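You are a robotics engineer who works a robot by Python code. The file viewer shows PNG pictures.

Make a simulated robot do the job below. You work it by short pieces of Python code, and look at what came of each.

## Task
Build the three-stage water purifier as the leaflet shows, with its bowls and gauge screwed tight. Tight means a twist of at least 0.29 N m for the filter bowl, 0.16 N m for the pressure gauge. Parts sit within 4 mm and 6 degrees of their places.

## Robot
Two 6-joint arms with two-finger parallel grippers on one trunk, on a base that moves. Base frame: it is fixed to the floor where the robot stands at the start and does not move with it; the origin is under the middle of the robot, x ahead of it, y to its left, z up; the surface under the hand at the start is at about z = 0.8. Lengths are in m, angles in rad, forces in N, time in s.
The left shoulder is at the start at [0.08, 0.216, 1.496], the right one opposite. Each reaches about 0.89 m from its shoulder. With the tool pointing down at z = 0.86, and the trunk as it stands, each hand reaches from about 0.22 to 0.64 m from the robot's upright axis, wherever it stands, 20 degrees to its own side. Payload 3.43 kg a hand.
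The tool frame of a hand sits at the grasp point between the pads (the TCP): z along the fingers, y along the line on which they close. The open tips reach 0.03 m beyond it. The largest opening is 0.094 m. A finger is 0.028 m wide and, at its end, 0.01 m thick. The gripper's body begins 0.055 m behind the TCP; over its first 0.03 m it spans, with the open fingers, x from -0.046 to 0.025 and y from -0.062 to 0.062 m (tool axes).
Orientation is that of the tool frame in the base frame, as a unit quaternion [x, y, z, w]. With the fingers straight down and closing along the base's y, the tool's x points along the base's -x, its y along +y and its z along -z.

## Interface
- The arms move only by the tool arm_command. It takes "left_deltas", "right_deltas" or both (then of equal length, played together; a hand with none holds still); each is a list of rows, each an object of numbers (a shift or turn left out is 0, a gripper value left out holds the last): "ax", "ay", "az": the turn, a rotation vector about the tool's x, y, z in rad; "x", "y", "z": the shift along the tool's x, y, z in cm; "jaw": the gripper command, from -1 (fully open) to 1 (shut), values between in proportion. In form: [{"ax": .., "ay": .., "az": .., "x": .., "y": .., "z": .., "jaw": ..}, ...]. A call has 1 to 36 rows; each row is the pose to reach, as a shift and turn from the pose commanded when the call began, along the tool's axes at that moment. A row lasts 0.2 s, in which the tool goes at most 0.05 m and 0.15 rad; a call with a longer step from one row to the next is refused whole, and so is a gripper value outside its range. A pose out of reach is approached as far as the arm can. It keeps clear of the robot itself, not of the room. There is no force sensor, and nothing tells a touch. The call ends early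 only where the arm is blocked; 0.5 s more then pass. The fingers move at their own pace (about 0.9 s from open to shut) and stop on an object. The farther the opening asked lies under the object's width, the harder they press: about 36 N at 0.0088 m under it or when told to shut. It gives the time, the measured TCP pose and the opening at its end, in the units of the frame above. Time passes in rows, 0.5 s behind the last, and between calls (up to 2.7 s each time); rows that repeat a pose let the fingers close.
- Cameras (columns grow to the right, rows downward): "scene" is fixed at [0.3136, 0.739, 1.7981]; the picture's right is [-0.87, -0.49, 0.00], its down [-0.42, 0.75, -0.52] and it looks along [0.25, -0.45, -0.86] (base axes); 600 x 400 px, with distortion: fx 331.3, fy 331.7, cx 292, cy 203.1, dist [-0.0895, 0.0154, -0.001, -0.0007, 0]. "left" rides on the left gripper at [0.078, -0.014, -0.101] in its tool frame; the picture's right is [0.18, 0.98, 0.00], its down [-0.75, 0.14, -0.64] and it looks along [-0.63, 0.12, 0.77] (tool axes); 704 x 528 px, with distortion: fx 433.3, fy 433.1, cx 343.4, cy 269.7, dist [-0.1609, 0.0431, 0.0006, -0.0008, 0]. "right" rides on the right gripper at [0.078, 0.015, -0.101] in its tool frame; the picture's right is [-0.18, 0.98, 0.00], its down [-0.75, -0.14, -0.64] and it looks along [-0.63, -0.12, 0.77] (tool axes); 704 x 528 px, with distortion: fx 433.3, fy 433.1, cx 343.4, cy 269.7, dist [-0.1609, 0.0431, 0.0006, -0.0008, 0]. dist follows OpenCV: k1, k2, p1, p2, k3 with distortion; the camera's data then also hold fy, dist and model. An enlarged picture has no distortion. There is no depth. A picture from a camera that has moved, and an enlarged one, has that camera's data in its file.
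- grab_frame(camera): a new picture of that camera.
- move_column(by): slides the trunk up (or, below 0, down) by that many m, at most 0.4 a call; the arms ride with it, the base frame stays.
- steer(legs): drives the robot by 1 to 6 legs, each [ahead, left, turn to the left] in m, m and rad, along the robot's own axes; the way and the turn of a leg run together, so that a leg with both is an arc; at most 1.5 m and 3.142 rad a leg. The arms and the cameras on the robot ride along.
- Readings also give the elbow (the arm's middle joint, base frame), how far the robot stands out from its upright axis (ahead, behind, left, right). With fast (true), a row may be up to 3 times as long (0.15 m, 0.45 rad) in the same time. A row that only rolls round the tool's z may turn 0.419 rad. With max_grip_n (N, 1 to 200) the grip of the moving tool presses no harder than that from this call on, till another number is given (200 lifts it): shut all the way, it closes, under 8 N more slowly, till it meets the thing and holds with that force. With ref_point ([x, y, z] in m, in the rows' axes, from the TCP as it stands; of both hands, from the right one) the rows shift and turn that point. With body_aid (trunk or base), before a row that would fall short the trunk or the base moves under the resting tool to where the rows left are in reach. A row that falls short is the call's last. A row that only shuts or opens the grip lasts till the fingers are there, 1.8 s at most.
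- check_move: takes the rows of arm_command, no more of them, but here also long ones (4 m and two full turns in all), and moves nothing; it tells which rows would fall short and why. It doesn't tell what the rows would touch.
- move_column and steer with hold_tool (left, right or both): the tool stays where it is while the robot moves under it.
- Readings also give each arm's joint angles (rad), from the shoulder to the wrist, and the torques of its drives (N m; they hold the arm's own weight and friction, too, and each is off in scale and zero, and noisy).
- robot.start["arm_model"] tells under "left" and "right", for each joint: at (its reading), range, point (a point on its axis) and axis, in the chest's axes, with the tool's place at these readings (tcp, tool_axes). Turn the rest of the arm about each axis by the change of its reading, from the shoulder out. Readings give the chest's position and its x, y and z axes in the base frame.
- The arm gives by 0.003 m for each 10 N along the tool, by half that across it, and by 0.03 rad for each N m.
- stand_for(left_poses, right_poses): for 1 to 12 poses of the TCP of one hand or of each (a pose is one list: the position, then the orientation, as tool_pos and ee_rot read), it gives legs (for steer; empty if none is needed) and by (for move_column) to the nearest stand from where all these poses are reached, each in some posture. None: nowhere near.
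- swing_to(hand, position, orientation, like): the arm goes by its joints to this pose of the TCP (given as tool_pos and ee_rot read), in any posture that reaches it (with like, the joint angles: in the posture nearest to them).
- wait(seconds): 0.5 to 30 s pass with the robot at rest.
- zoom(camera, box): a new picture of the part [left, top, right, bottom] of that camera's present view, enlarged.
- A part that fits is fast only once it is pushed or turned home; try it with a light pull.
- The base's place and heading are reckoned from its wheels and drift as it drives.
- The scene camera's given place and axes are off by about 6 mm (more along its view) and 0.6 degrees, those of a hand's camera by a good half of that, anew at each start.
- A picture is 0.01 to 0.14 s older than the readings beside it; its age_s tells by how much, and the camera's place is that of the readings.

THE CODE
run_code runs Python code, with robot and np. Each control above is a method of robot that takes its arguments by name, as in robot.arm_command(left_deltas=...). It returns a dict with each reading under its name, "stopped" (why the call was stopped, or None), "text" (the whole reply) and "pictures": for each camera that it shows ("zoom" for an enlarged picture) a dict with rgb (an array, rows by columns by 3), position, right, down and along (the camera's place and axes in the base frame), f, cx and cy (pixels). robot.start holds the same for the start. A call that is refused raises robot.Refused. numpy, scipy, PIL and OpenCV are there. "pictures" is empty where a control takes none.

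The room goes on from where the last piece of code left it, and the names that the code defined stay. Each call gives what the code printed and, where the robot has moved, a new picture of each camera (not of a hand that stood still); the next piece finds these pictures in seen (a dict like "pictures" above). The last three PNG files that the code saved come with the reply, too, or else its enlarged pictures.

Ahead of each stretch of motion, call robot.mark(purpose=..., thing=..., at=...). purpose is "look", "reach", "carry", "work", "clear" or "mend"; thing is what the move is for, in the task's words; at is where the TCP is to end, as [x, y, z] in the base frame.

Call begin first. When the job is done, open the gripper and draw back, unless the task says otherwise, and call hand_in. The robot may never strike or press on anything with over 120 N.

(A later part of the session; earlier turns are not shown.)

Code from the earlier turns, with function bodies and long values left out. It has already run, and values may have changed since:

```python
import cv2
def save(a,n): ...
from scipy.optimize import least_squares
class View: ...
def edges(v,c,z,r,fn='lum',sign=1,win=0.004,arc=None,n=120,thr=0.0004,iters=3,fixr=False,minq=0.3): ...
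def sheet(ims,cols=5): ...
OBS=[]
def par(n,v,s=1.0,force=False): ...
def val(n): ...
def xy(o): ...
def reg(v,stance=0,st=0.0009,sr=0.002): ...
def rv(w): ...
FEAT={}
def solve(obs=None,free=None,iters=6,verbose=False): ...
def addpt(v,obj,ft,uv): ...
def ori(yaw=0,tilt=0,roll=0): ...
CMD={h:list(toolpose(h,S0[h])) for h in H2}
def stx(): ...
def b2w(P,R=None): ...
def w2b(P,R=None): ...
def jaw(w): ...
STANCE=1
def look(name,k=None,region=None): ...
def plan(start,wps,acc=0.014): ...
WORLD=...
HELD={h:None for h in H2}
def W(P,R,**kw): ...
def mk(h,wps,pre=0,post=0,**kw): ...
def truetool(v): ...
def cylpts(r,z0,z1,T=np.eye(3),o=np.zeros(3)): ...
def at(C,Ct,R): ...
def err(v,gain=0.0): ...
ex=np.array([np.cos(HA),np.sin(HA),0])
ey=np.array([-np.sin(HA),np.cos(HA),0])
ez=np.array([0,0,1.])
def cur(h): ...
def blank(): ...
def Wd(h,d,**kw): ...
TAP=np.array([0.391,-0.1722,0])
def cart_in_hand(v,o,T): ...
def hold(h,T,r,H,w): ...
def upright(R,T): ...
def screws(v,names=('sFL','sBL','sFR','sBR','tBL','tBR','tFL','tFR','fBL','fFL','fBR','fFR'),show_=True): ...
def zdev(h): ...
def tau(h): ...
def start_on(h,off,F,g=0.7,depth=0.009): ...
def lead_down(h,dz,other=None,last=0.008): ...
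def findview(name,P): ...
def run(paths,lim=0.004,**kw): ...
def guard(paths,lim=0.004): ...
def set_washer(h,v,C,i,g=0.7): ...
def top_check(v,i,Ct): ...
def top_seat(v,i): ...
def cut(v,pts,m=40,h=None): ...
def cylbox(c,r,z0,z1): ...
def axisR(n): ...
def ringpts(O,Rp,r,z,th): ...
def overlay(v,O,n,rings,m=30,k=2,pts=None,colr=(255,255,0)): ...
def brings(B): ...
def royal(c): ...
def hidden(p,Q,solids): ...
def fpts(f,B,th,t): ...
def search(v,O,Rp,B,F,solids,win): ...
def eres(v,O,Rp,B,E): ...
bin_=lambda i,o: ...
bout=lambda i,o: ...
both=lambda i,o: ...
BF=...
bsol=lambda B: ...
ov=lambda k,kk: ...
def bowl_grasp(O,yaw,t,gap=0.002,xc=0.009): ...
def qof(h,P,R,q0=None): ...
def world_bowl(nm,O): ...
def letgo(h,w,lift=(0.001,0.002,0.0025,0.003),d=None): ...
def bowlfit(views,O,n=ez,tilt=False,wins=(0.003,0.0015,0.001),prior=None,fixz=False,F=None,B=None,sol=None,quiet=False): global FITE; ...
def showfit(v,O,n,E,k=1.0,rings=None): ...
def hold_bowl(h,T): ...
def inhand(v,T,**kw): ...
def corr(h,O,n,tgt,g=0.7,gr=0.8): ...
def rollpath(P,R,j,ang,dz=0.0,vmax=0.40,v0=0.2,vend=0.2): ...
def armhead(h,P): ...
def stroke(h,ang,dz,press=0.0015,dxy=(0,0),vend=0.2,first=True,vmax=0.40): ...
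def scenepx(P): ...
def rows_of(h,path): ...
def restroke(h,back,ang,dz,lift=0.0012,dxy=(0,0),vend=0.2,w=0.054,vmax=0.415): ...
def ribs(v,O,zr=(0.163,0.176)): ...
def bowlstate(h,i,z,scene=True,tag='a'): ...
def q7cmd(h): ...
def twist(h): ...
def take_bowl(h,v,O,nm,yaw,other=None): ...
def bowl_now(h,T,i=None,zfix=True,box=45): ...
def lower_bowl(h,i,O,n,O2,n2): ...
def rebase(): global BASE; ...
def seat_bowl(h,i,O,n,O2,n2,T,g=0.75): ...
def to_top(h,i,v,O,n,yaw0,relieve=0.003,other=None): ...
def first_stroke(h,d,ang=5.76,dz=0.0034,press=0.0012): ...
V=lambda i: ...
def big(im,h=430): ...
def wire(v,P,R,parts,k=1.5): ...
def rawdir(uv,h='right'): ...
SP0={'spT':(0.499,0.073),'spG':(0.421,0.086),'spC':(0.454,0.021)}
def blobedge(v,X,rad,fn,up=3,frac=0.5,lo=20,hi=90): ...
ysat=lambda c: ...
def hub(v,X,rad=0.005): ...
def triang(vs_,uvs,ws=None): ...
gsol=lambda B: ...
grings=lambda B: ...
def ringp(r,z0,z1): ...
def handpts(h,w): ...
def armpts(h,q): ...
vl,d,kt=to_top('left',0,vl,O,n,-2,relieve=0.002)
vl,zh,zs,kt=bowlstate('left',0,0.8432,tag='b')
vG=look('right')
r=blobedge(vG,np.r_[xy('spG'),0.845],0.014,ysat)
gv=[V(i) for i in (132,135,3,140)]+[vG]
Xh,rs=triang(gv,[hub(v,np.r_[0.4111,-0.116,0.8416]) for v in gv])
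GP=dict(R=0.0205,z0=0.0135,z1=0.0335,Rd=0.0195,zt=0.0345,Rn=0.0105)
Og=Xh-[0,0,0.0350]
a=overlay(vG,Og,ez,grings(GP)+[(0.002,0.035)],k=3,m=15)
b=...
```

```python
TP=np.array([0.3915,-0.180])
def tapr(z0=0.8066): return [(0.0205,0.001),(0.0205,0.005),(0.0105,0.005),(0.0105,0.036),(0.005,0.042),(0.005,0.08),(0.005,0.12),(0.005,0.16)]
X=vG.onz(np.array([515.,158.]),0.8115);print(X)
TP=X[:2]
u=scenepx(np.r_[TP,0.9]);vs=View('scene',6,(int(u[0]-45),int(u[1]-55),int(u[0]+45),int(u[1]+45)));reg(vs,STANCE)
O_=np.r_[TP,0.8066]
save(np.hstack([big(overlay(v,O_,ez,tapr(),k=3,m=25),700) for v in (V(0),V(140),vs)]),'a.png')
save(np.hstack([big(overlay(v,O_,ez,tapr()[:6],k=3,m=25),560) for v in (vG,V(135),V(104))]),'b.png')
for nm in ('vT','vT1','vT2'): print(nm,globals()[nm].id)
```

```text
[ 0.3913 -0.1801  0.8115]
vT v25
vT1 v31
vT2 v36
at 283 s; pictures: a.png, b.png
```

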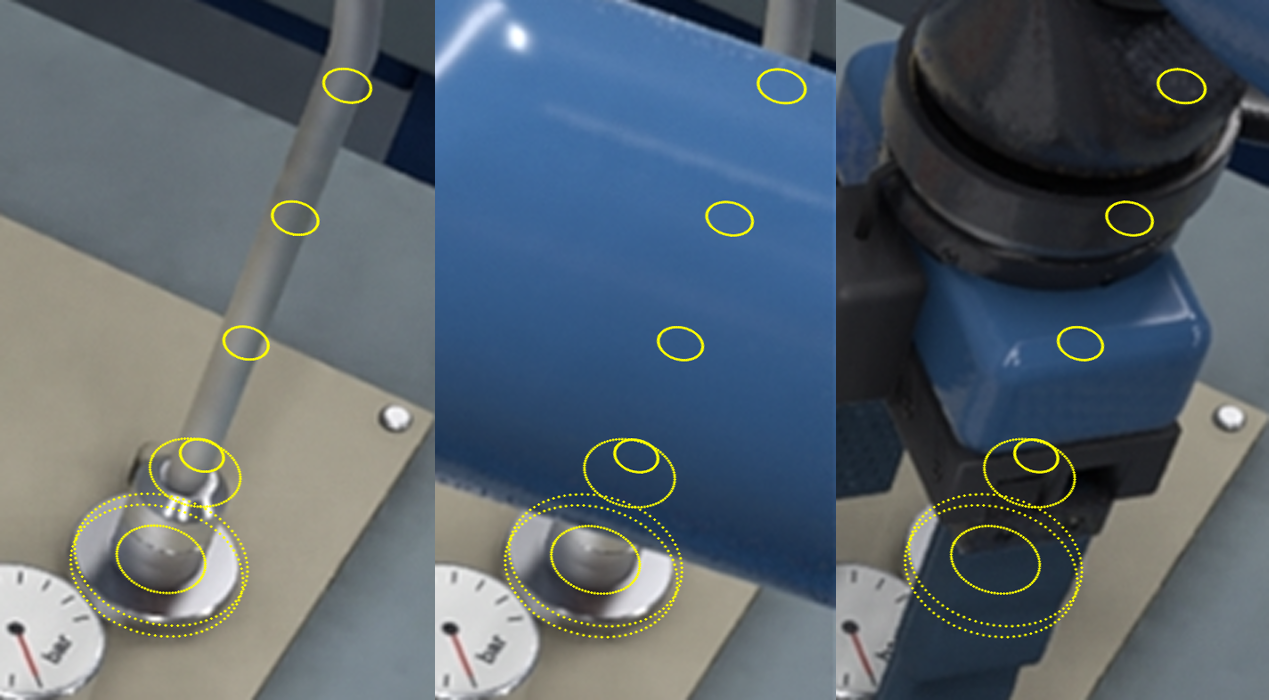

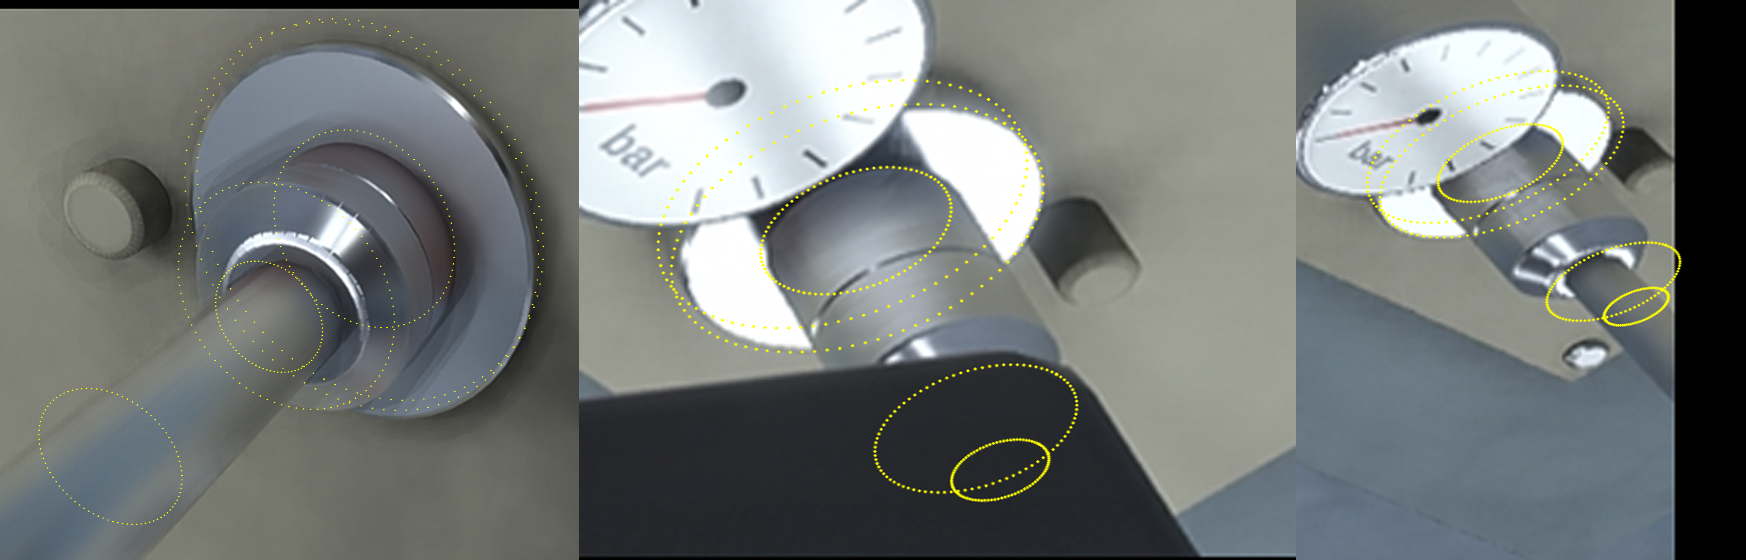

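```python
dT=np.array([0.392,-0.179])-TAP[:2]
for k in list(WORLD):
    if k.startswith(('tap','arch')): a=WORLD[k];WORLD[k]=(a[0]+dT[0],a[1]+dT[1]*(1 if k.startswith('tap') else 0.5),*a[2:])
P,R=CMD['left'];j=jaw(0.07);HELD['left']=None
Pw,Rw=b2w(P,R);ub=Rw[:,0]*[1,1,0];hl=np.degrees(np.arctan2(-Rw[1,0],-Rw[0,0]));print(hl)
pl=[(P,R,j)]*3
pl+=plan(pl[-1],[W(Pw+0.05*ub+0.004*ez,Rw,blend=0.02),W([0.46,0.60,1.035],ori(-85))])
d=np.r_[Xh[:2],0.8513]-truetool(vG)[0];print(d);WORLD.pop('gauge',None)
dd=d*[0.85,0.85,1]
pr=mk('right',[Wd('right',dd*[1,1,0]-0.008*ez,v=0.006,blend=0.003),Wd('right',dd,v=0.007)]);pr+=[(pr[-1][0],pr[-1][1],1.0)]*7
robot.mark(purpose='reach',thing='pressure gauge (left hand lets go and draws back)',at=w2b(np.r_[Xh[:2],0.8513]).tolist())
HELD['right']=dict(w=0.042,pts=np.zeros((2,3)))
run({'left':pl,'right':pr},lim=0.003,max_grip_n=14)
vr=look('right',3,(180,60,500,330));err(vr)
P,R=truetool(vr);u=hub(vr,np.r_[Xh]);X=vr.onz(u,Xh[2]);print('hub',X,'in tool',R.T@(X-P))
save(overlay(vr,X-[0,0,0.035],ez,grings(GP)+[(0.002,0.035)],k=1.3,m=80),'a.png')
```

```text
-118.71058262040201
[ 0.0045  0.0006 -0.031 ]
  left 12 rows; joint margin (0.043, 5, 2) near: {'finger-bowl0': (np.float64(4.0), 0)}
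  right 12 rows; joint margin (0.514, 5, 0) near: {}
t 286.0 stopped None chest [0.0071 0.1974 1.5069]
  left cam-pose [0.4613 0.6026 1.0356] -cmd mm [ 1.9 -1.2  0.6] mrad [-5.   0.7 -6. ] | read-cam [-1.2  0.7 -1.3] [-0.6 -1.   0.2] w 0.0693
     q [ 0.449  0.209  0.     1.733  0.005 -1.944 -1.95 ] tau [ 0.43 13.87 -0.01  5.73 -0.15  0.01  0.  ]
  right cam-pose [ 0.4135 -0.112   0.8504] -cmd mm [-1.6  0.2  0.8] mrad [-0.7  3.  -4.1] | read-cam [ 0.8 -0.1 -1.3] [1.2 1.4 0.2] w 0.0413
     q [ 0.305 -0.016  0.     1.424  0.    -1.412 -0.986] tau [ 0.56 10.88 -0.61  8.96 -0.28  0.4  -0.16]
  true-cmd mm [-1.6  0.2  0.8] mrad [-0.7  3.  -4.1]
hub [ 0.4123 -0.1162  0.8412] in tool [ 0.0005 -0.0002  0.0091]
at 286 s; pictures: scene, right, left, a.png
```

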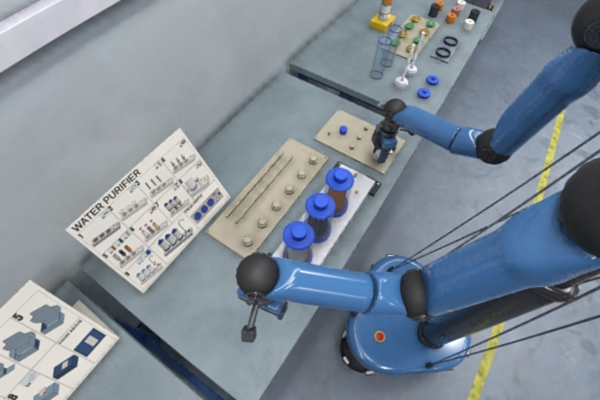

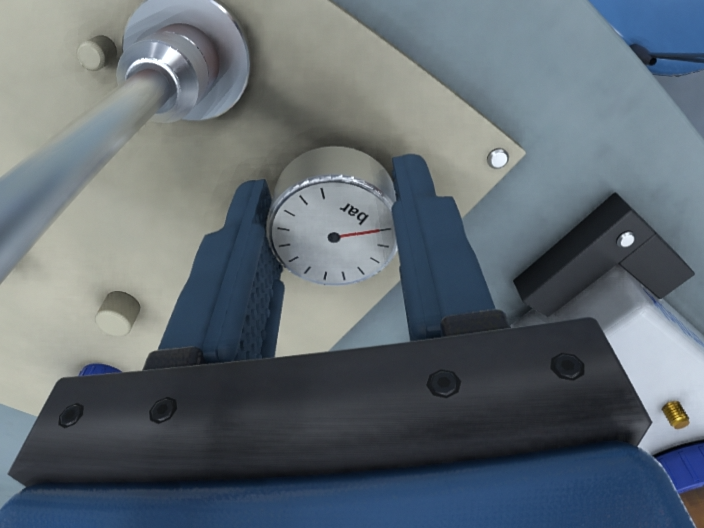

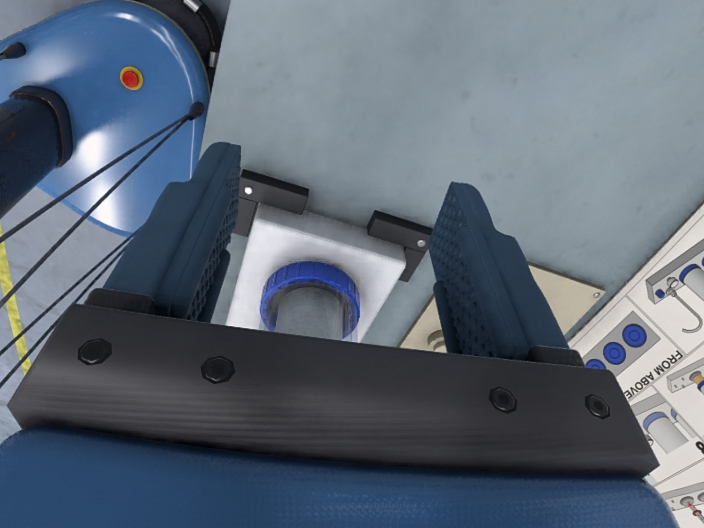

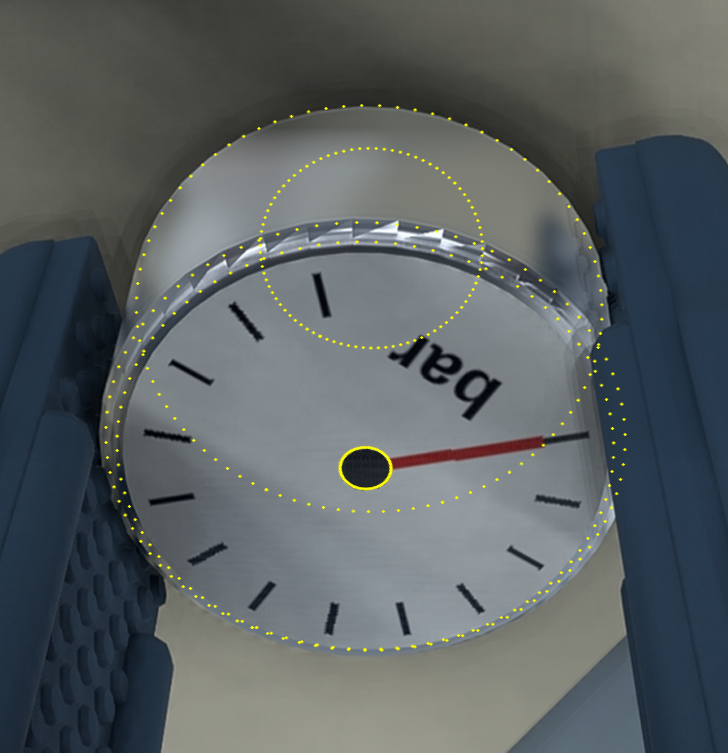

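```python
gx=np.arange(-0.0185,0.01851,0.0001);GX,GY=np.meshgrid(gx,gx);GM=np.hypot(GX,GY)<0.0178
def dialimg(v,H,Rp,s=3):
    c=v.samp(v.proj(H+np.stack([GX,GY,0*GX],-1)@Rp.T));g=np.log(c[...,1].astype(np.float32)+15)
    bg=cv2.morphologyEx(g,cv2.MORPH_CLOSE,cv2.getStructuringElement(cv2.MORPH_ELLIPSE,(15,15)));g=np.clip((bg-g)/0.6,0,1)*(np.hypot(GX,GY)<0.0181)
    return cv2.GaussianBlur(g,(0,0),s)
DT={s:dialimg(vG,Xh,np.eye(3),s) for s in (12,6,3)}
def dialfit(v,H,Rp,spin=False,tilt=0.02):
    if spin:
        best=max(((dialimg(v,H,Rp@rv([0,0,a]),6)*DT[6])[GM].sum(),a) for a in np.radians(np.arange(0,360,3)));Rp=Rp@rv([0,0,best[1]])
    x=np.zeros(6)
    for s in (12,6,3):
        def f(y): return np.r_[(dialimg(v,H+y[:3],Rp@rv(y[3:]),s)-DT[s])[GM][::7]/0.25,y[3:5]/tilt]
        x=least_squares(f,x,x_scale=[1e-3]*3+[0.03]*3,diff_step=None,loss='soft_l1',max_nfev=12,jac=lambda y:np.stack([(f(y+e)-f(y-e))/(2*e.sum()) for e in np.diag([5e-5]*3+[0.004]*3)],1)).x
    return H+x[:3],Rp@rv(x[3:])
def gauge_in_hand(v,T,**kw):
    P,R=truetool(v);H,Rp=dialfit(v,P+R@T[0],R@T[1],**kw);T2=(R.T@(H-P),R.T@Rp)
    print('  hub',np.round(H,4),'axis',np.round(Rp[:,2],4),'dial angle %.1f'%np.degrees(np.arctan2(Rp[1,0],Rp[0,0])),'| in tool',np.round(T2[0]*1e3,2),np.round(T2[1][:,2],4),'turn in tool %.1f'%np.degrees(np.arctan2(T2[1][1,0],T2[1][0,0])));return H,Rp,T2
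P,R=truetool(vr);TG=(R.T@(X-P),R.T@np.eye(3))
H,Rp,TG=gauge_in_hand(vr,TG)
save(np.repeat(np.hstack([DT[3],dialimg(vr,H,Rp,3)])[...,None],3,-1)*255,'a.png')
```

```text
hub [ 0.4124 -0.1161  0.8414] axis [ 0.0038 -0.0015  1.    ] dial angle 0.2 | in tool [ 0.45 -0.16  8.98] [ 0.0008 -0.0022 -1.    ] turn in tool -140.4
at 286 s; pictures: a.png
```

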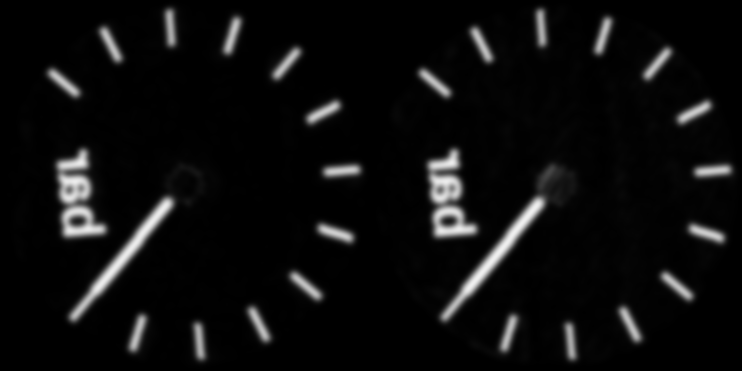

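```python
LG=0.0345
HELD['right']=dict(w=0.0413,pts=np.vstack([cylpts(0.021,0,0.021,o=TG[0]),cylpts(0.011,0.021,LG,o=TG[0])]))
RG1=ori(108);ZG=val('spG.zt');eR=np.array([-0.0015,0.0,0.001])
Pt=at(np.r_[xy('spG'),ZG+0.007+LG],TG[0],RG1)-eR;P0,Q0=cur('right');ub=np.r_[xy('spG')-xy('b2'),0];ub/=np.linalg.norm(ub)
pr=mk('right',[W(P0+0.018*ez,Q0,v=0.006,blend=0.003),W(P0+[0.002,0.025,0.052],ori(44),v=0.025,blend=0.015),W(Pt+0.05*ub+0.002*ez,ori(100),blend=0.025),W(Pt+0.016*ub,RG1,blend=0.006),W(Pt,RG1,v=0.004)])
robot.mark(purpose='carry',thing='pressure gauge over the front spigot',at=w2b(Pt).tolist())
t0=tau('right').copy()
run({'right':pr})
vr=look('right',2.5,(0,0,704,400));err(vr)
H,Rp,TG=gauge_in_hand(vr,TG);print('off',(H[:2]-xy('spG'))*1e3)
im=vr.im.astype(np.uint8).copy()
for nm,z in (('spT',0.8544),('spC',0.8543),('fFR',val('fix.z')),('fBR',val('fix.z')),('tFL',val('scr.z'))):
    uv=vr.proj(np.r_[xy(nm),z][None])[0];cv2.drawMarker(im,tuple(uv.astype(int)),(255,0,0),0,14)
save(cv2.resize(im,None,fx=0.9,fy=0.9),'a.png')
```

```text
right 20 rows; joint margin (0.43, 5, 9) near: {'held-table': (np.float64(5.5), 0), 'held-spG': (np.float64(6.1), 17), 'body-bowl2': (np.float64(6.8), 19)}
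t 290.3 stopped None chest [0.0075 0.1969 1.5069]
  right cam-pose [0.4198 0.0918 0.8998] -cmd mm [-2.8 -0.1  0.7] mrad [-2.8  0.7  2.2] | read-cam [ 0.3 -0.1  1.1] [-0.4  1.6 -1.8] w 0.0413
     q [-0.302 -0.017  0.     1.585 -0.002 -1.569 -1.571] tau [-0.14 10.41 -0.67  8.79  0.11  0.   -0.1 ]
  true-cmd mm [-2.8 -0.1  0.7] mrad [-2.8  0.7  2.2]
  hub [0.4197 0.0879 0.8906] axis [ 0.0035 -0.0005  1.    ] dial angle 68.5 | in tool [ 0.3  -0.23  9.21] [ 0.0041 -0.0016 -1.    ] turn in tool -140.4
off [-1.2417  0.0014]
at 290 s; pictures: scene, right, a.png
```

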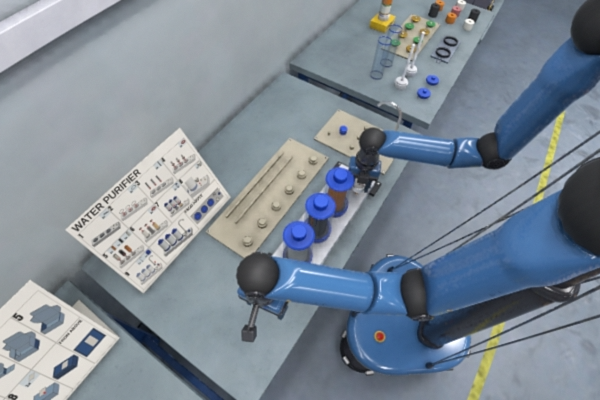

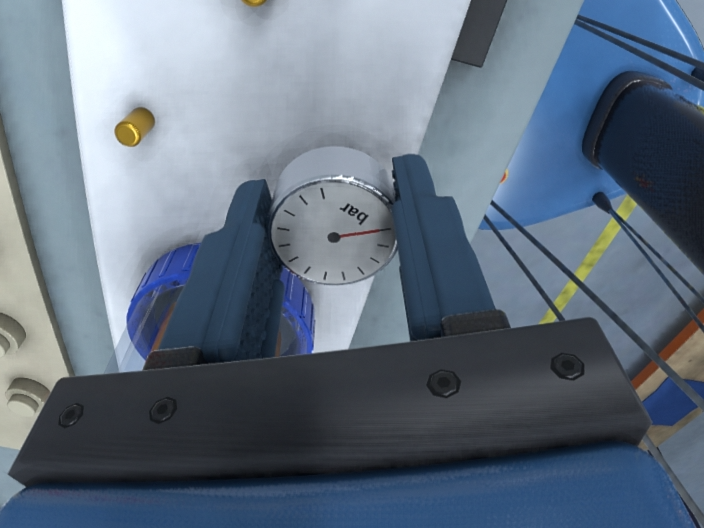

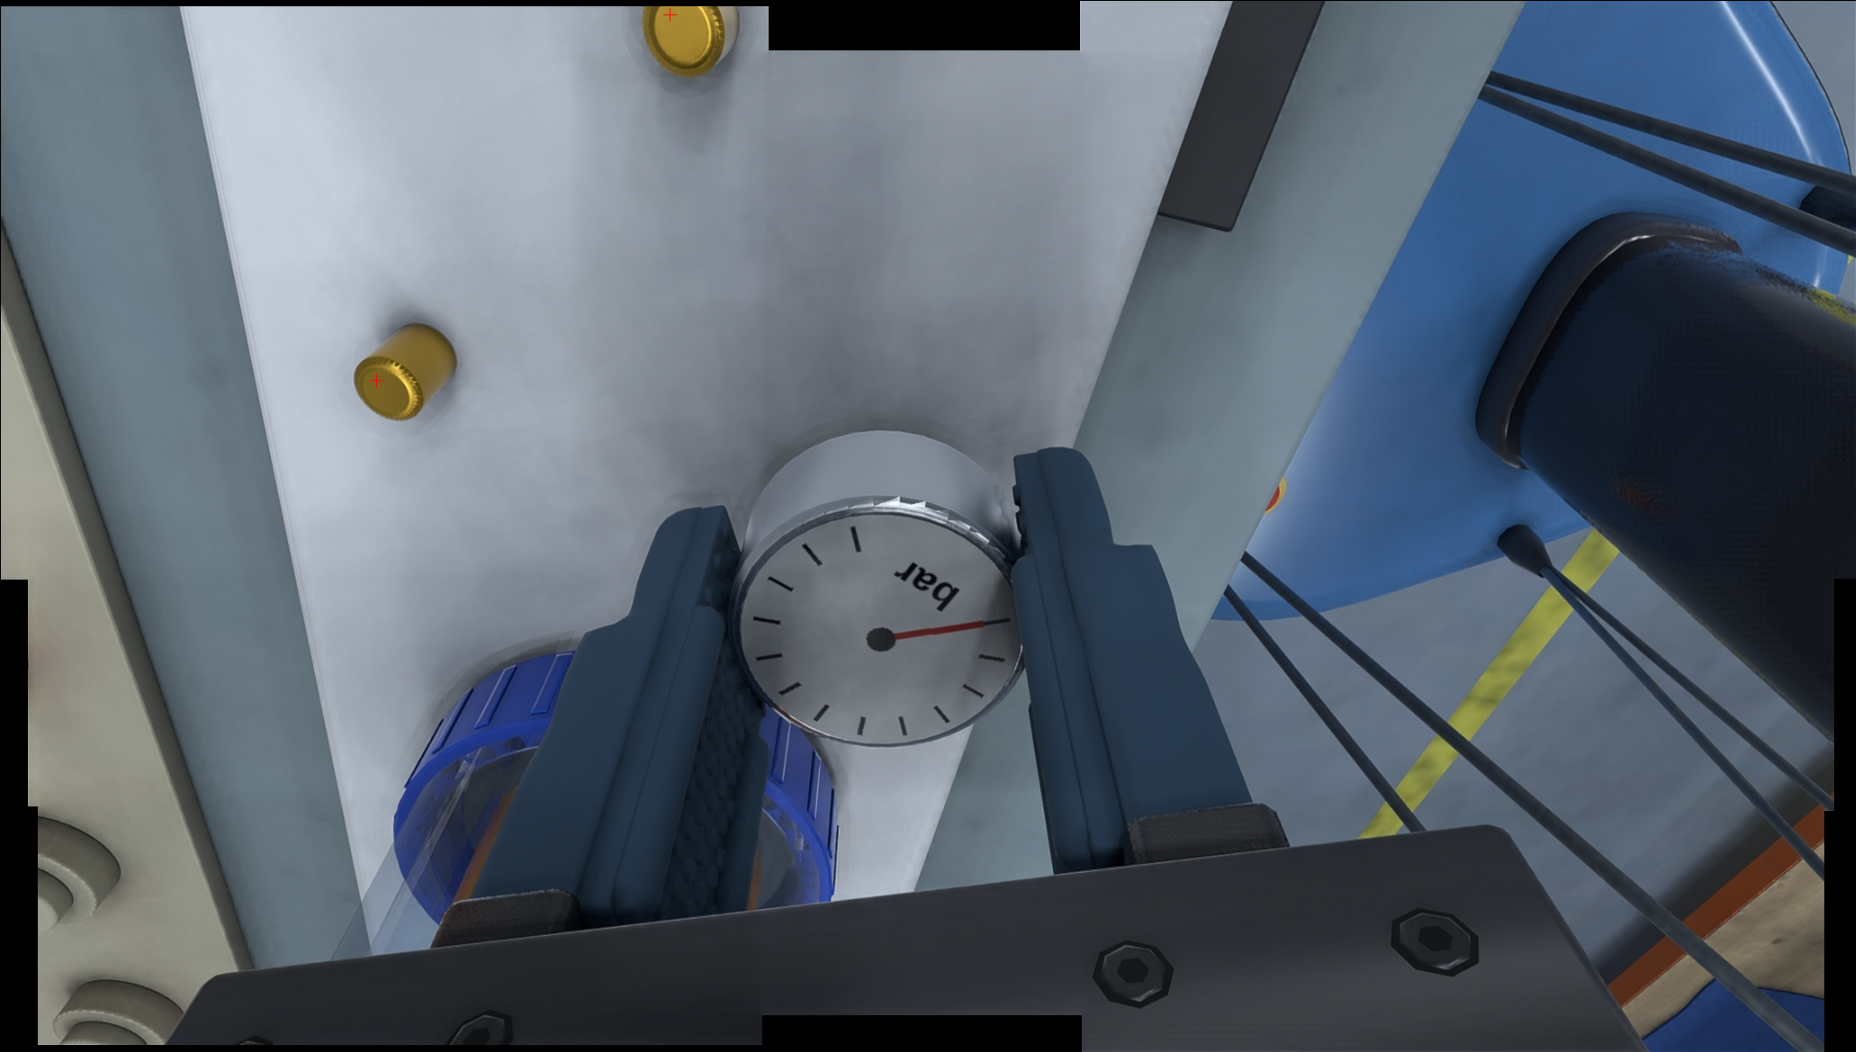

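```python
ysat2=lambda c:(c[...,0]+c[...,1]-2*c[...,2])/(c.sum(-1)+60)
def spig_obs(v,nm,sig=0.00015):
    X=np.r_[xy(nm),0.848];uv=v.proj(X[None])[0];m=int(0.016/np.linalg.norm(X-v.p)*v.f);H_,W_=v.im.shape[:2];a=np.maximum(uv-m,0).astype(int);b=np.minimum(uv+m,[W_,H_]).astype(int)
    if (b-a).min()<15: print(nm,'out of view');return
    c=v.im[a[1]:b[1],a[0]:b[0]].astype(np.float32);g=cv2.resize(ysat2(c),None,fx=2,fy=2,interpolation=cv2.INTER_CUBIC);bad=cv2.dilate((cv2.resize(c.sum(-1),None,fx=2,fy=2)<200).astype(np.uint8)&(g<0.05),np.ones((15,15),np.uint8))
    if g.max()<0.25: print(nm,'not seen');return
    bg=np.median(g[g<0.05]);M=(g>bg+0.2).astype(np.uint8);cs,_=cv2.findContours(M,cv2.RETR_EXTERNAL,cv2.CHAIN_APPROX_NONE);cn=max(cs,key=cv2.contourArea)[:,0]
    hull=cv2.convexHull(cn);dh=np.array([cv2.pointPolygonTest(hull,(float(x),float(y)),True) for x,y in cn])
    ok=(dh<2.5)&(bad[cn[:,1],cn[:,0]]==0)&(cn.min(1)>6)&(cn[:,0]<g.shape[1]-7)&(cn[:,1]<g.shape[0]-7)
    if ok.sum()<40: print(nm,'too little');return
    o=dict(v=v,obj=nm,feat=nm+'out',uv=(cn[ok]+0.5)/2-0.5+a,c=xy(nm),z=0.848,sig=sig);OBS.append(o);return o
def regview(v,os_):
    P0=truetool(v)[0];solve([o for o in os_ if o],free=lambda n:n.startswith(v.id+'.'),iters=5);print('  view shift mm',(truetool(v)[0]-P0)*1e3)
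def showsp(v,os_,k=2): return np.hstack([big(overlay(v,np.r_[xy(o['obj']),0],ez,[(val(o['obj']+'.r'),val('h.z')),(val(o['obj']+'.r'),val(o['obj']+'.zt'))],k=k,m=25,pts=o['uv'][::10]),400) for o in os_ if o])
vr=look('right',3,(60,0,480,330));os_=[spig_obs(vr,'spT'),spig_obs(vr,'spC')];regview(vr,os_)
H,Rp,TG=gauge_in_hand(vr,TG);N=H-Rp[:,2]*LG;print('nut off',(N[:2]-xy('spG'))*1e3,'above top',(N[2]-ZG)*1e3)
Ob,nb=bowlfit([vr],np.r_[xy('b2'),0.8431],F=[f for f in BF if f['n_']=='cb'],fixz=0.0001);print('bowl collar off',(Ob[:2]-xy('b2'))*1e3)
save(showsp(vr,os_),'a.png')
```

```text
solved 6 rms mm 0.380 bad [('v162', 'spT', 'spTout', 0.29), ('v162', 'spC', 'spCout', 0.45)]
  view shift mm [ 1.012  -1.7659  0.6125]
  hub [0.4207 0.086  0.8913] axis [ 0.0032 -0.001   1.    ] dial angle 68.6 | in tool [ 0.39 -0.2   9.06] [ 0.0027 -0.0025 -1.    ] turn in tool -140.4
nut off [-0.3335 -1.8052] above top 7.228866776126885
 fit O [0.4663 0.1743 0.8432] axis [-0.  0.  1.] sd [0.07 0.1  0.12 0.   0.  ] rms 1.31 [{'cb': 24}]
bowl collar off [-0.3559 -0.0991]
at 290 s; pictures: a.png
```

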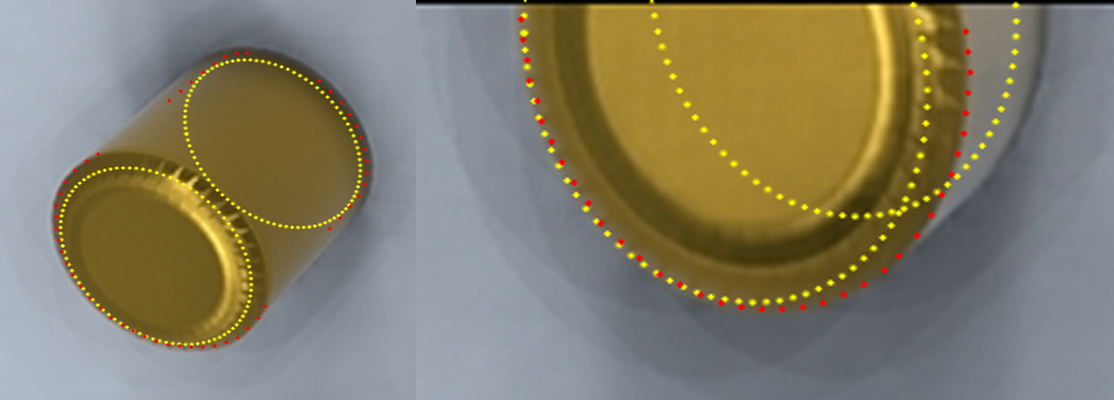

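```python
OBS[:]=[o for o in OBS if o['obj'] not in SP0]
par('sp.r',0.005,0.002);par('spG.r2',0.005,0.002);par('sp.zs',0.8535,0.005);par('spG.zs',0.849,0.005)
FEAT.update(sptop=('circ',('sp.zs','sp.r')),spbot=('circ',('h.z','sp.r')),gtop=('circ',('spG.zs','spG.r2')),gbot=('circ',('h.z','spG.r2')))
yb=lambda c:-np.log(c[...,2]+20)*100
def sp_obs(v,nm,win=0.0015,sig=None):
    c=xy(nm);d=v.p-np.r_[c,0.85];az=np.degrees(np.arctan2(d[1],d[0]));el=np.degrees(np.arctan2(d[2],np.hypot(*d[:2])));G=nm=='spG';out=[]
    for ft,z,arc in ((('gtop' if G else 'sptop'),val('spG.zs' if G else 'sp.zs'),(az+180,85 if el<78 else 110)),(('gbot' if G else 'spbot'),val('h.z'),(az,55))):
        if ft.endswith('bot') and el>72: continue
        e=edges(v,c,z,0.005,fn=yb,sign=1,win=win,arc=arc,n=60,thr=0.00015,fixr=True)
        if e is None or e['n']<22: continue
        e.update(obj=nm,feat=ft)
        if sig: e['sig']=sig
        OBS.append(e);out.append(e)
    return out
ALL=[]
use={'spT':(19,135,65,51,86,133,3),'spG':(20,21,41,38,35,51,132,24,86,92,96,int(vG.id[1:])),'spC':(135,33,51,65,24,48,86,132,96)}
for nm in use:
    for i in use[nm]: ALL+=sp_obs(V(i),nm)
ALL+=sp_obs(vr,'spT')+sp_obs(vr,'spC')
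solve(iters=4)
for nm in SP0: 
    d=xy(nm)-xy('b2');print(nm,xy(nm),'from b2 (ex,ey)',np.round(d@ex[:2]*1e3,2),np.round(d@ey[:2]*1e3,2))
print([(k,round(val(k),4)) for k in ('sp.r','spG.r2','sp.zs','spG.zs','h.z')],stx())
print([(o['v'].id,o['obj'],o['feat'],round(float(np.sqrt((o['res']**2).mean())*1e3),2)) for o in ALL])
H,Rp,TG=gauge_in_hand(vr,TG);N=H-Rp[:,2]*LG;print('nut off',(N[:2]-xy('spG'))*1e3,'above top',(N[2]-ZG)*1e3)
def showsp(v,nm,k=3):
    G=nm=='spG';r=val('spG.r2' if G else 'sp.r');p=[o['uv'] for o in OBS if o['v'] is v and o['obj']==nm]
    return big(overlay(v,np.r_[xy(nm),0],ez,[(r,val('h.z')),(r,val('spG.zs' if G else 'sp.zs'))],k=k,m=20,pts=np.vstack(p) if p else None),330)
save(np.hstack([showsp(vr,'spT'),showsp(vr,'spC')[:,:600],showsp(V(41),'spG',5),showsp(V(132),'spG',5)]),'a.png')
```

```text
solved 625 rms mm 0.133 bad [('v2', 'sFL', 'tool', 0.51), ('v24', 'w4', 'wout', 0.41), ('v36', 't2', 'tflat', 0.35), ('v78', 'fBL', 'fix', 0.86), ('v35', 'spG', 'gbot', 0.41), ('v158', 'spG', 'gtop', 0.54)]
spT [0.4982 0.0763] from b2 (ex,ey) 39.83 -94.96
spG [0.421  0.0878] from b2 (ex,ey) -38.1 -90.06
spC [0.4537 0.0249] from b2 (ex,ey) -0.15 -150.03
[('sp.r', np.float64(0.0048)), ('spG.r2', np.float64(0.0047)), ('sp.zs', np.float64(0.8542)), ('spG.zs', np.float64(0.8497)), ('h.z', np.float64(0.8393))] [np.float64(0.00024675826904836976), np.float64(-0.004461041586964151), np.float64(-0.0012672534090867865)]
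[('v19', 'spT', 'sptop', 0.05), ('v19', 'spT', 'spbot', 0.08), ('v135', 'spT', 'sptop', 0.07), ('v135', 'spT', 'spbot', 0.04), ('v65', 'spT', 'sptop', 0.11), ('v65', 'spT', 'spbot', 0.03), ('v51', 'spT', 'sptop', 0.06), ('v51', 'spT', 'spbot', 0.08), ('v86', 'spT', 'sptop', 0.07), ('v86', 'spT', 'spbot', 0.09), ('v133', 'spT', 'sptop', 0.1), ('v133', 'spT', 'spbot', 0.04), ('v3', 'spT', 'sptop', 0.59), ('v3', 'spT', 'spbot', 0.15), ('v20', 'spG', 'gtop', 0.11), ('v20', 'spG', 'gbot', 0.09), ('v21', 'spG', 'gbot', 0.13), ('v41', 'spG', 'gtop', 0.12), ('v41', 'spG', 'gbot', 0.1), ('v38', 'spG', 'gtop', 0.12), ('v38', 'spG', 'gbot', 0.08), ('v35', 'spG', 'gtop', 0.3), ('v35', 'spG', 'gbot', 0.41), ('v51', 'spG', 'gtop', 0.09), ('v51', 'spG', 'gbot', 0.11), ('v132', 'spG', 'gtop', 0.09), ('v132', 'spG', 'gbot', 0.11), ('v24', 'spG', 'gtop', 0.12), ('v24', 'spG', 'gbot', 0.1), ('v86', 'spG', 'gtop', 0.17), ('v86', 'spG', 'gbot', 0.07), ('v92', 'spG', 'gtop', 0.14), ('v92', 'spG', 'gbot', 0.12), ('v96', 'spG', 'gtop', 0.17), ('v96', 'spG', 'gbot', 0.53), ('v158', 'spG', 'gtop', 0.54), ('v158', 'spG', 'gbot', 0.11), ('v135', 'spC', 'sptop', 0.06), ('v135', 'spC', 'spbot', 0.05), ('v33', 'spC', 'sptop', 0.05), ('v33', 'spC', 'spbot', 0.04), ('v51', 'spC', 'sptop', 0.06), ('v51', 'spC', 'spbot', 0.02), ('v65', 'spC', 'sptop', 0.11), ('v65', 'spC', 'spbot', 0.11), ('v24', 'spC', 'sptop', 0.06), ('v24', 'spC', 'spbot', 0.03), ('v48', 'spC', 'sptop', 0.07), ('v48', 'spC', 'spbot', 0.07), ('v86', 'spC', 'sptop', 0.07), ('v86', 'spC', 'spbot', 0.07), ('v132', 'spC', 'sptop', 0.06), ('v132', 'spC', 'spbot', 0.06), ('v96', 'spC', 'sptop', 0.2), ('v96', 'spC', 'spbot', 0.47), ('v162', 'spT', 'sptop', 0.07), ('v162', 'spT', 'spbot', 0.04), ('v162', 'spC', 'sptop', 0.07)]
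  hub [0.421  0.0863 0.8909] axis [0.0028 0.0017 1.    ] dial angle 68.7 | in tool [ 0.44 -0.22  9.  ] [ 0.0021 -0.0024 -1.    ] turn in tool -140.4
nut off [-0.0165 -1.5643] above top 6.740663790985479
at 290 s; pictures: a.png
```

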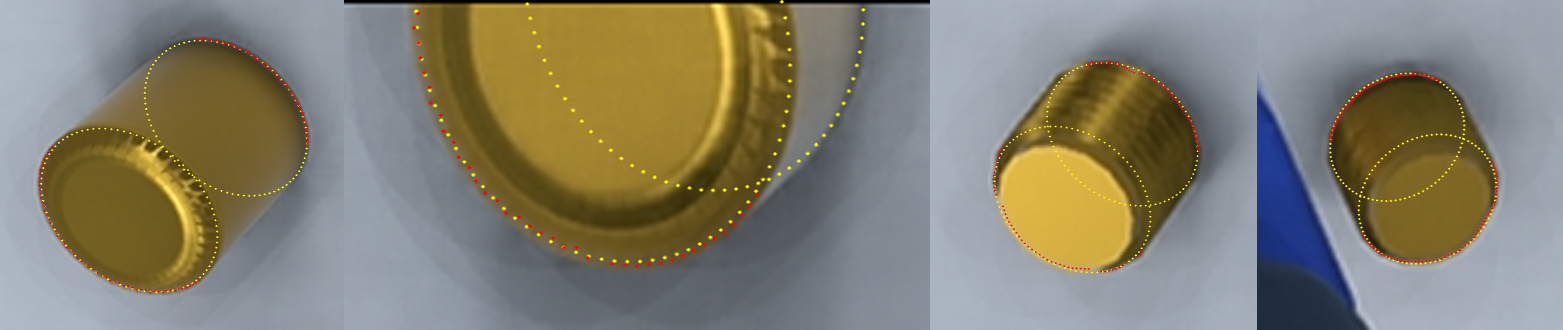

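```python
def gauge_now(T,lm=('spT','spC'),show=True):
    v=look('right',3,(0,0,704,330));os_=[]
    for nm in lm:
        uv=v.proj(np.r_[xy(nm),0.85][None])[0];H_,W_=v.im.shape[:2]
        if -40<uv[0]<W_+40 and -40<uv[1]<H_+40: os_+=sp_obs(v,nm,win=0.0025,sig=0.00015)
    print('  landmarks',[(o['obj'],o['feat'],o['n']) for o in os_])
    if os_: regview(v,os_)
    err(v);H,Rp,T2=gauge_in_hand(v,T);N=H-Rp[:,2]*LG;print('  nut off',np.round((N[:2]-xy('spG'))*1e3,2),'nut z %.4f'%N[2])
    if show: save(cv2.resize(v.im,None,fx=0.6,fy=0.6,interpolation=cv2.INTER_AREA),'a.png')
    return v,H,Rp,T2,N
d=np.r_[(xy('spG')-N[:2])*0.85,0.8520-N[2]]
WORLD.pop('spG',None)
robot.mark(purpose='carry',thing='pressure gauge onto the front spigot',at=w2b(cur('right')[0]+d).tolist())
run({'right':mk('right',[Wd('right',[d[0],d[1],-0.002],v=0.002,blend=0.001),Wd('right',d,v=0.002)])})
vr,H,Rp,TG,N=gauge_now(TG)
```

```text
right 3 rows; joint margin (0.446, 5, 0) near: {'body-bowl2': (np.float64(6.0), 2)}
t 291.2 stopped None chest [0.0075 0.1969 1.5069]
  right cam-pose [0.4214 0.0929 0.8957] -cmd mm [-1.1 -0.4  1. ] mrad [-1.6  2.2  0.8] | read-cam [-0.4 -0.2 -1.7] [-1.2 -2.6 -0.4] w 0.0413
     q [-0.304 -0.012  0.     1.566 -0.002 -1.555 -1.569] tau [-0.09 10.87 -0.67  8.72  0.06  0.03 -0.13]
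  landmarks [('spT', 'sptop', 60), ('spT', 'spbot', 60)]
solved 6 rms mm 0.047 bad []
  view shift mm [ 0.38    0.0763 -0.2519]
  true-cmd mm [-0.7 -0.4  0.7] mrad [-1.9  1.8  0.8]
  hub [0.4222 0.0881 0.8866] axis [0.0055 0.0015 1.    ] dial angle 68.5 | in tool [ 0.54 -0.2   8.87] [ 0.0016 -0.0035 -1.    ] turn in tool -140.4
  nut off [1.05 0.22] nut z 0.8521
at 291 s; pictures: scene, right, a.png
```

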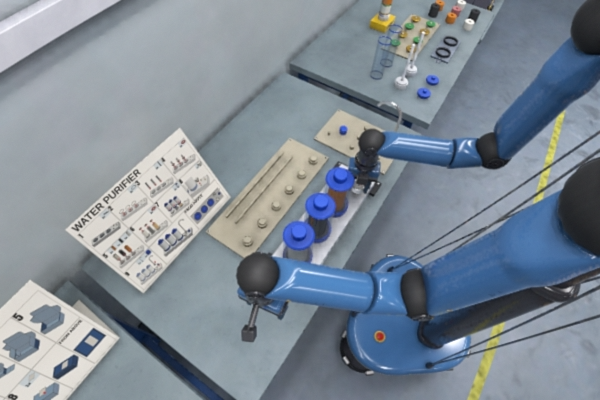

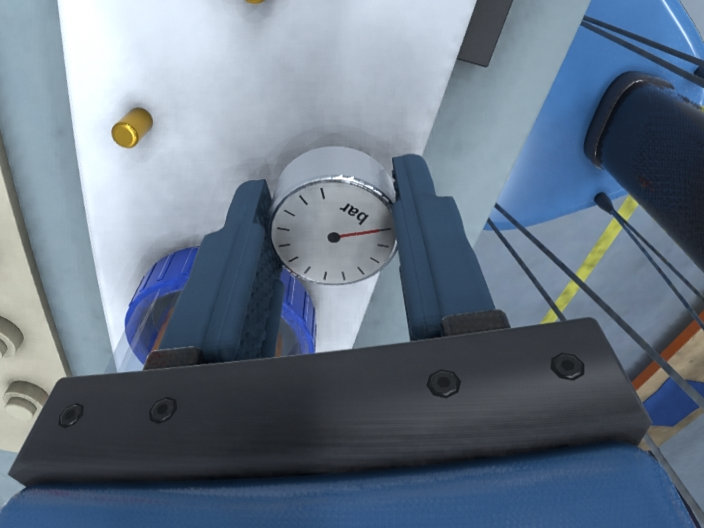

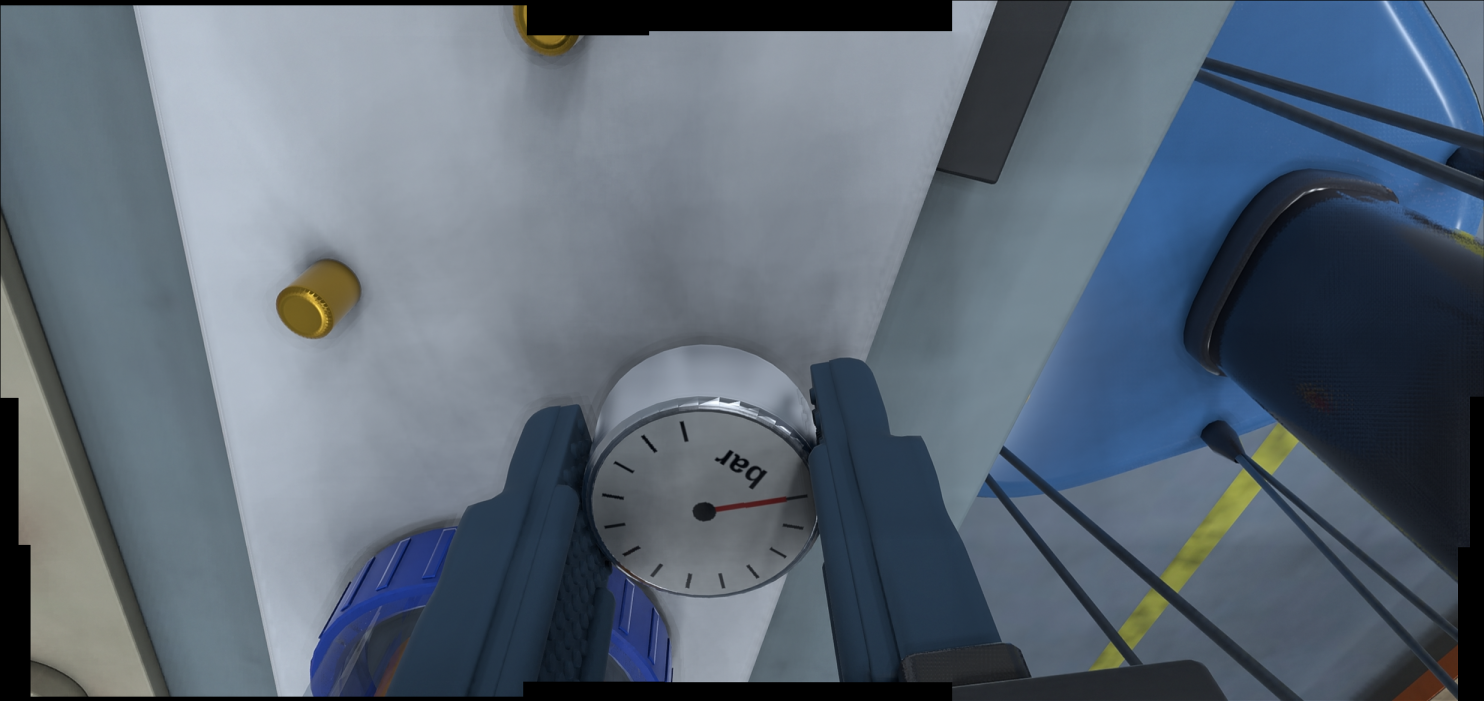

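```python
t0=tau('right').copy()
d=np.array([-0.0007,-0.0002,-0.0055])
robot.mark(purpose='carry',thing='pressure gauge onto the front spigot',at=w2b(cur('right')[0]+d).tolist())
run({'right':mk('right',[Wd('right',[d[0],d[1],-0.0007],v=0.001,blend=0.0005),Wd('right',d,v=0.002)])})
print('dtau',tau('right')-t0)
vr,H,Rp,TG,N=gauge_now(TG,show=False);blank()
```

```text
right 4 rows; joint margin (0.457, 5, 0) near: {'body-bowl2': (np.float64(6.3), 0), 'held-housing': (np.float64(9.8), 3)}
t 292.3 stopped None chest [0.0075 0.197  1.5068]
  right cam-pose [0.4196 0.093  0.8899] -cmd mm [-2.2 -0.1  0.7] mrad [-0.1  0.9  0. ] | read-cam [ 0.5 -1.1 -0.9] [-3.1  1.4  0.4] w 0.0413
     q [-0.304 -0.012  0.     1.545 -0.002 -1.536 -1.569] tau [-0.13 10.59 -0.49  8.4   0.03  0.08 -0.06]
dtau [-0.04 -0.28  0.18 -0.32 -0.03  0.05  0.07]
  landmarks [('spT', 'sptop', 60), ('spT', 'spbot', 60), ('spC', 'sptop', 44)]
solved 6 rms mm 0.054 bad []
  view shift mm [ 1.2297 -0.9993 -0.449 ]
  true-cmd mm [-1.  -1.1  0.2] mrad [-0.5 -0.4  4.1]
  hub [0.4213 0.0872 0.8805] axis [ 0.003  -0.0011  1.    ] dial angle 68.7 | in tool [ 0.51 -0.2   8.91] [ 0.0025 -0.0027 -1.    ] turn in tool -140.4
  nut off [ 0.19 -0.57] nut z 0.8460
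at 292 s; pictures: scene, right, a.png
```

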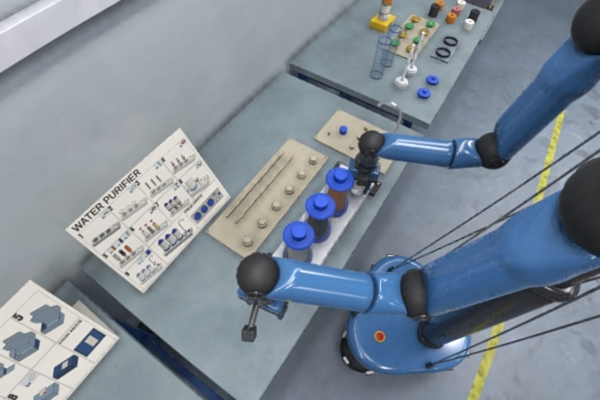

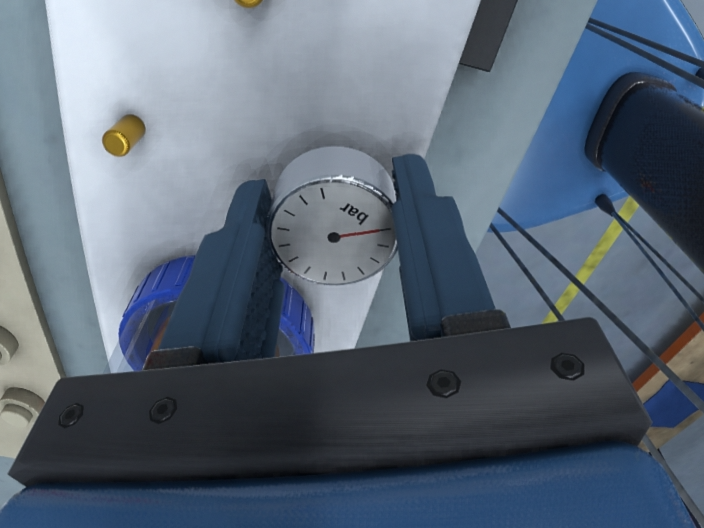

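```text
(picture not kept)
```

```python
t0=tau('right').copy()
d=np.array([0,0.0002,-0.0035])
robot.mark(purpose='carry',thing='pressure gauge onto the thread of the front spigot',at=w2b(cur('right')[0]+d).tolist())
run({'right':mk('right',[Wd('right',d,v=0.002)])})
print('dtau',tau('right')-t0)
vr,H,Rp,TG,N=gauge_now(TG,show=False);blank()
```

```text
right 2 rows; joint margin (0.479, 5, 0) near: {'body-bowl2': (np.float64(6.1), 1), 'held-housing': (np.float64(6.3), 1)}
t 293.1 stopped None chest [0.0072 0.1967 1.5069]
  right cam-pose [0.4194 0.0936 0.8876] -cmd mm [-2.5  0.3  1.8] mrad [-2.2  2.7  2.5] | read-cam [ 1.3 -1.1 -0.4] [-0.6 -3.1 -2.1] w 0.0413
     q [-0.305 -0.01   0.     1.536 -0.002 -1.529 -1.567] tau [ 0.57 11.01 -0.12  8.07  0.04  0.14 -0.14]
dtau [ 0.7   0.42  0.37 -0.33  0.01  0.06 -0.08]
  landmarks [('spT', 'sptop', 60), ('spT', 'spbot', 60), ('spC', 'sptop', 39)]
solved 6 rms mm 0.067 bad []
  view shift mm [ 1.0546 -1.0497 -0.1627]
  true-cmd mm [-1.4 -0.8  1.7] mrad [-2.   0.6  4.3]
  hub [0.4207 0.0879 0.8781] axis [-0.0012 -0.0006  1.    ] dial angle 69.0 | in tool [ 0.33 -0.17  9.31] [ 0.0019  0.0025 -1.    ] turn in tool -140.7
  nut off [-0.2   0.08] nut z 0.8436
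at 293 s; pictures: scene, a.png
```

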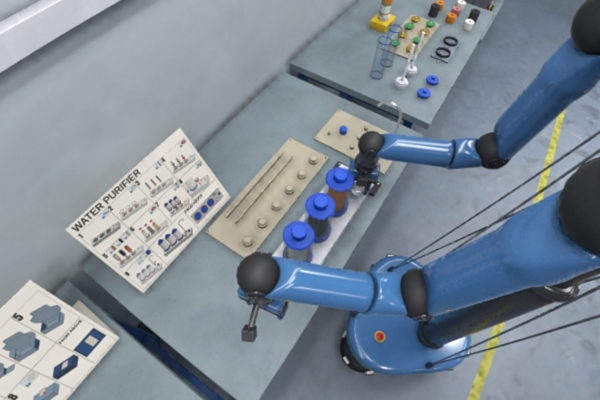

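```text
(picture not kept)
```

```python
P,R=CMD['right'];P1=P-0.001*ez;HELD['right']=dict(w=0.0413,pts=np.zeros((2,3)))
pr=[(P1,R,1.0)]+rollpath(P1,R,1.0,np.radians(164),0.0012,vmax=0.3,v0=0.12,vend=0.12)
robot.mark(purpose='work',thing='screw the pressure gauge on',at=w2b(cur('right')[0]-0.002*ez).tolist())
run({'right':pr},lim=0.001)
twist('right')
vr,H,Rp,TG,N=gauge_now(TG)
```

```text
Traceback (most recent call last):
  File "code158", line 5, in <module>
    run({'right':pr},lim=0.001)
    ~~~^^^^^^^^^^^^^^^^^^^^^^^^
  File "code88", line 13, in run
    if not kw.get('dry'):guard(paths,lim)
                         ~~~~~^^^^^^^^^^^
  File "code92", line 5, in guard
    _guard(paths,lim);A={}
    ~~~~~~^^^^^^^^^^^
  File "code88", line 10, in guard
    if d.min()-r_<lim and k>0:raise RuntimeError('too close: %s %s %s row %d %.1f mm; nothing moved'%(h,n,o,k,(d.min()-r_)*1e3))
                              ^^^^^^^^^^^^^^^^^^^^^^^^^^^^^^^^^^^^^^^^^^^^^^^^^^^^^^^^^^^^^^^^^^^^^^^^^^^^^^^^^^^^^^^^^^^^^^^^^^
RuntimeError: too close: right body bowl2 row 12 0.9 mm; nothing moved
at 293 s; pictures: none, as the robot has not moved
```

```python
robot.mark(purpose='work',thing='screw the pressure gauge on',at=w2b(cur('right')[0]-0.002*ez).tolist())
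run({'right':pr},lim=0.0)
twist('right')
vr,H,Rp,TG,N=gauge_now(TG)
```

```text
right 13 rows; joint margin (0.488, 5, 1) near: {'body-bowl2': (np.float64(0.9), 12)}
t 296.1 stopped None chest [0.0068 0.1979 1.5047]
  right cam-pose [0.4212 0.093  0.8862] -cmd mm [-0.7 -0.3  2.6] mrad [-4.3 -1.5  0.9] | read-cam [ 0.5 -1.   0.2] [-0.3 -2.9 -2. ] w 0.0413
     q [-0.305 -0.01   0.     1.534 -0.005 -1.524  1.297] tau [-1.81  8.51 -0.54  6.64  1.09  0.29 -0.03]
  lag read -1.1 mrad, q7 1.2970 cmd 1.2950, tau7 -0.03
  landmarks [('spT', 'sptop', 40), ('spT', 'spbot', 42), ('spC', 'spbot', 53)]
solved 6 rms mm 0.040 bad []
  view shift mm [ 0.3444 -0.8589  0.3112]
  true-cmd mm [-0.3 -1.2  2.9] mrad [-5.8 -1.4  1.1]
  hub [0.4213 0.0877 0.8771] axis [0.0002 0.0034 1.    ] dial angle -95.1 | in tool [ 0.17 -0.24  9.33] [-0.0029 -0.0001 -1.    ] turn in tool -140.8
  nut off [ 0.3  -0.24] nut z 0.8426
at 296 s; pictures: scene, right, a.png
```

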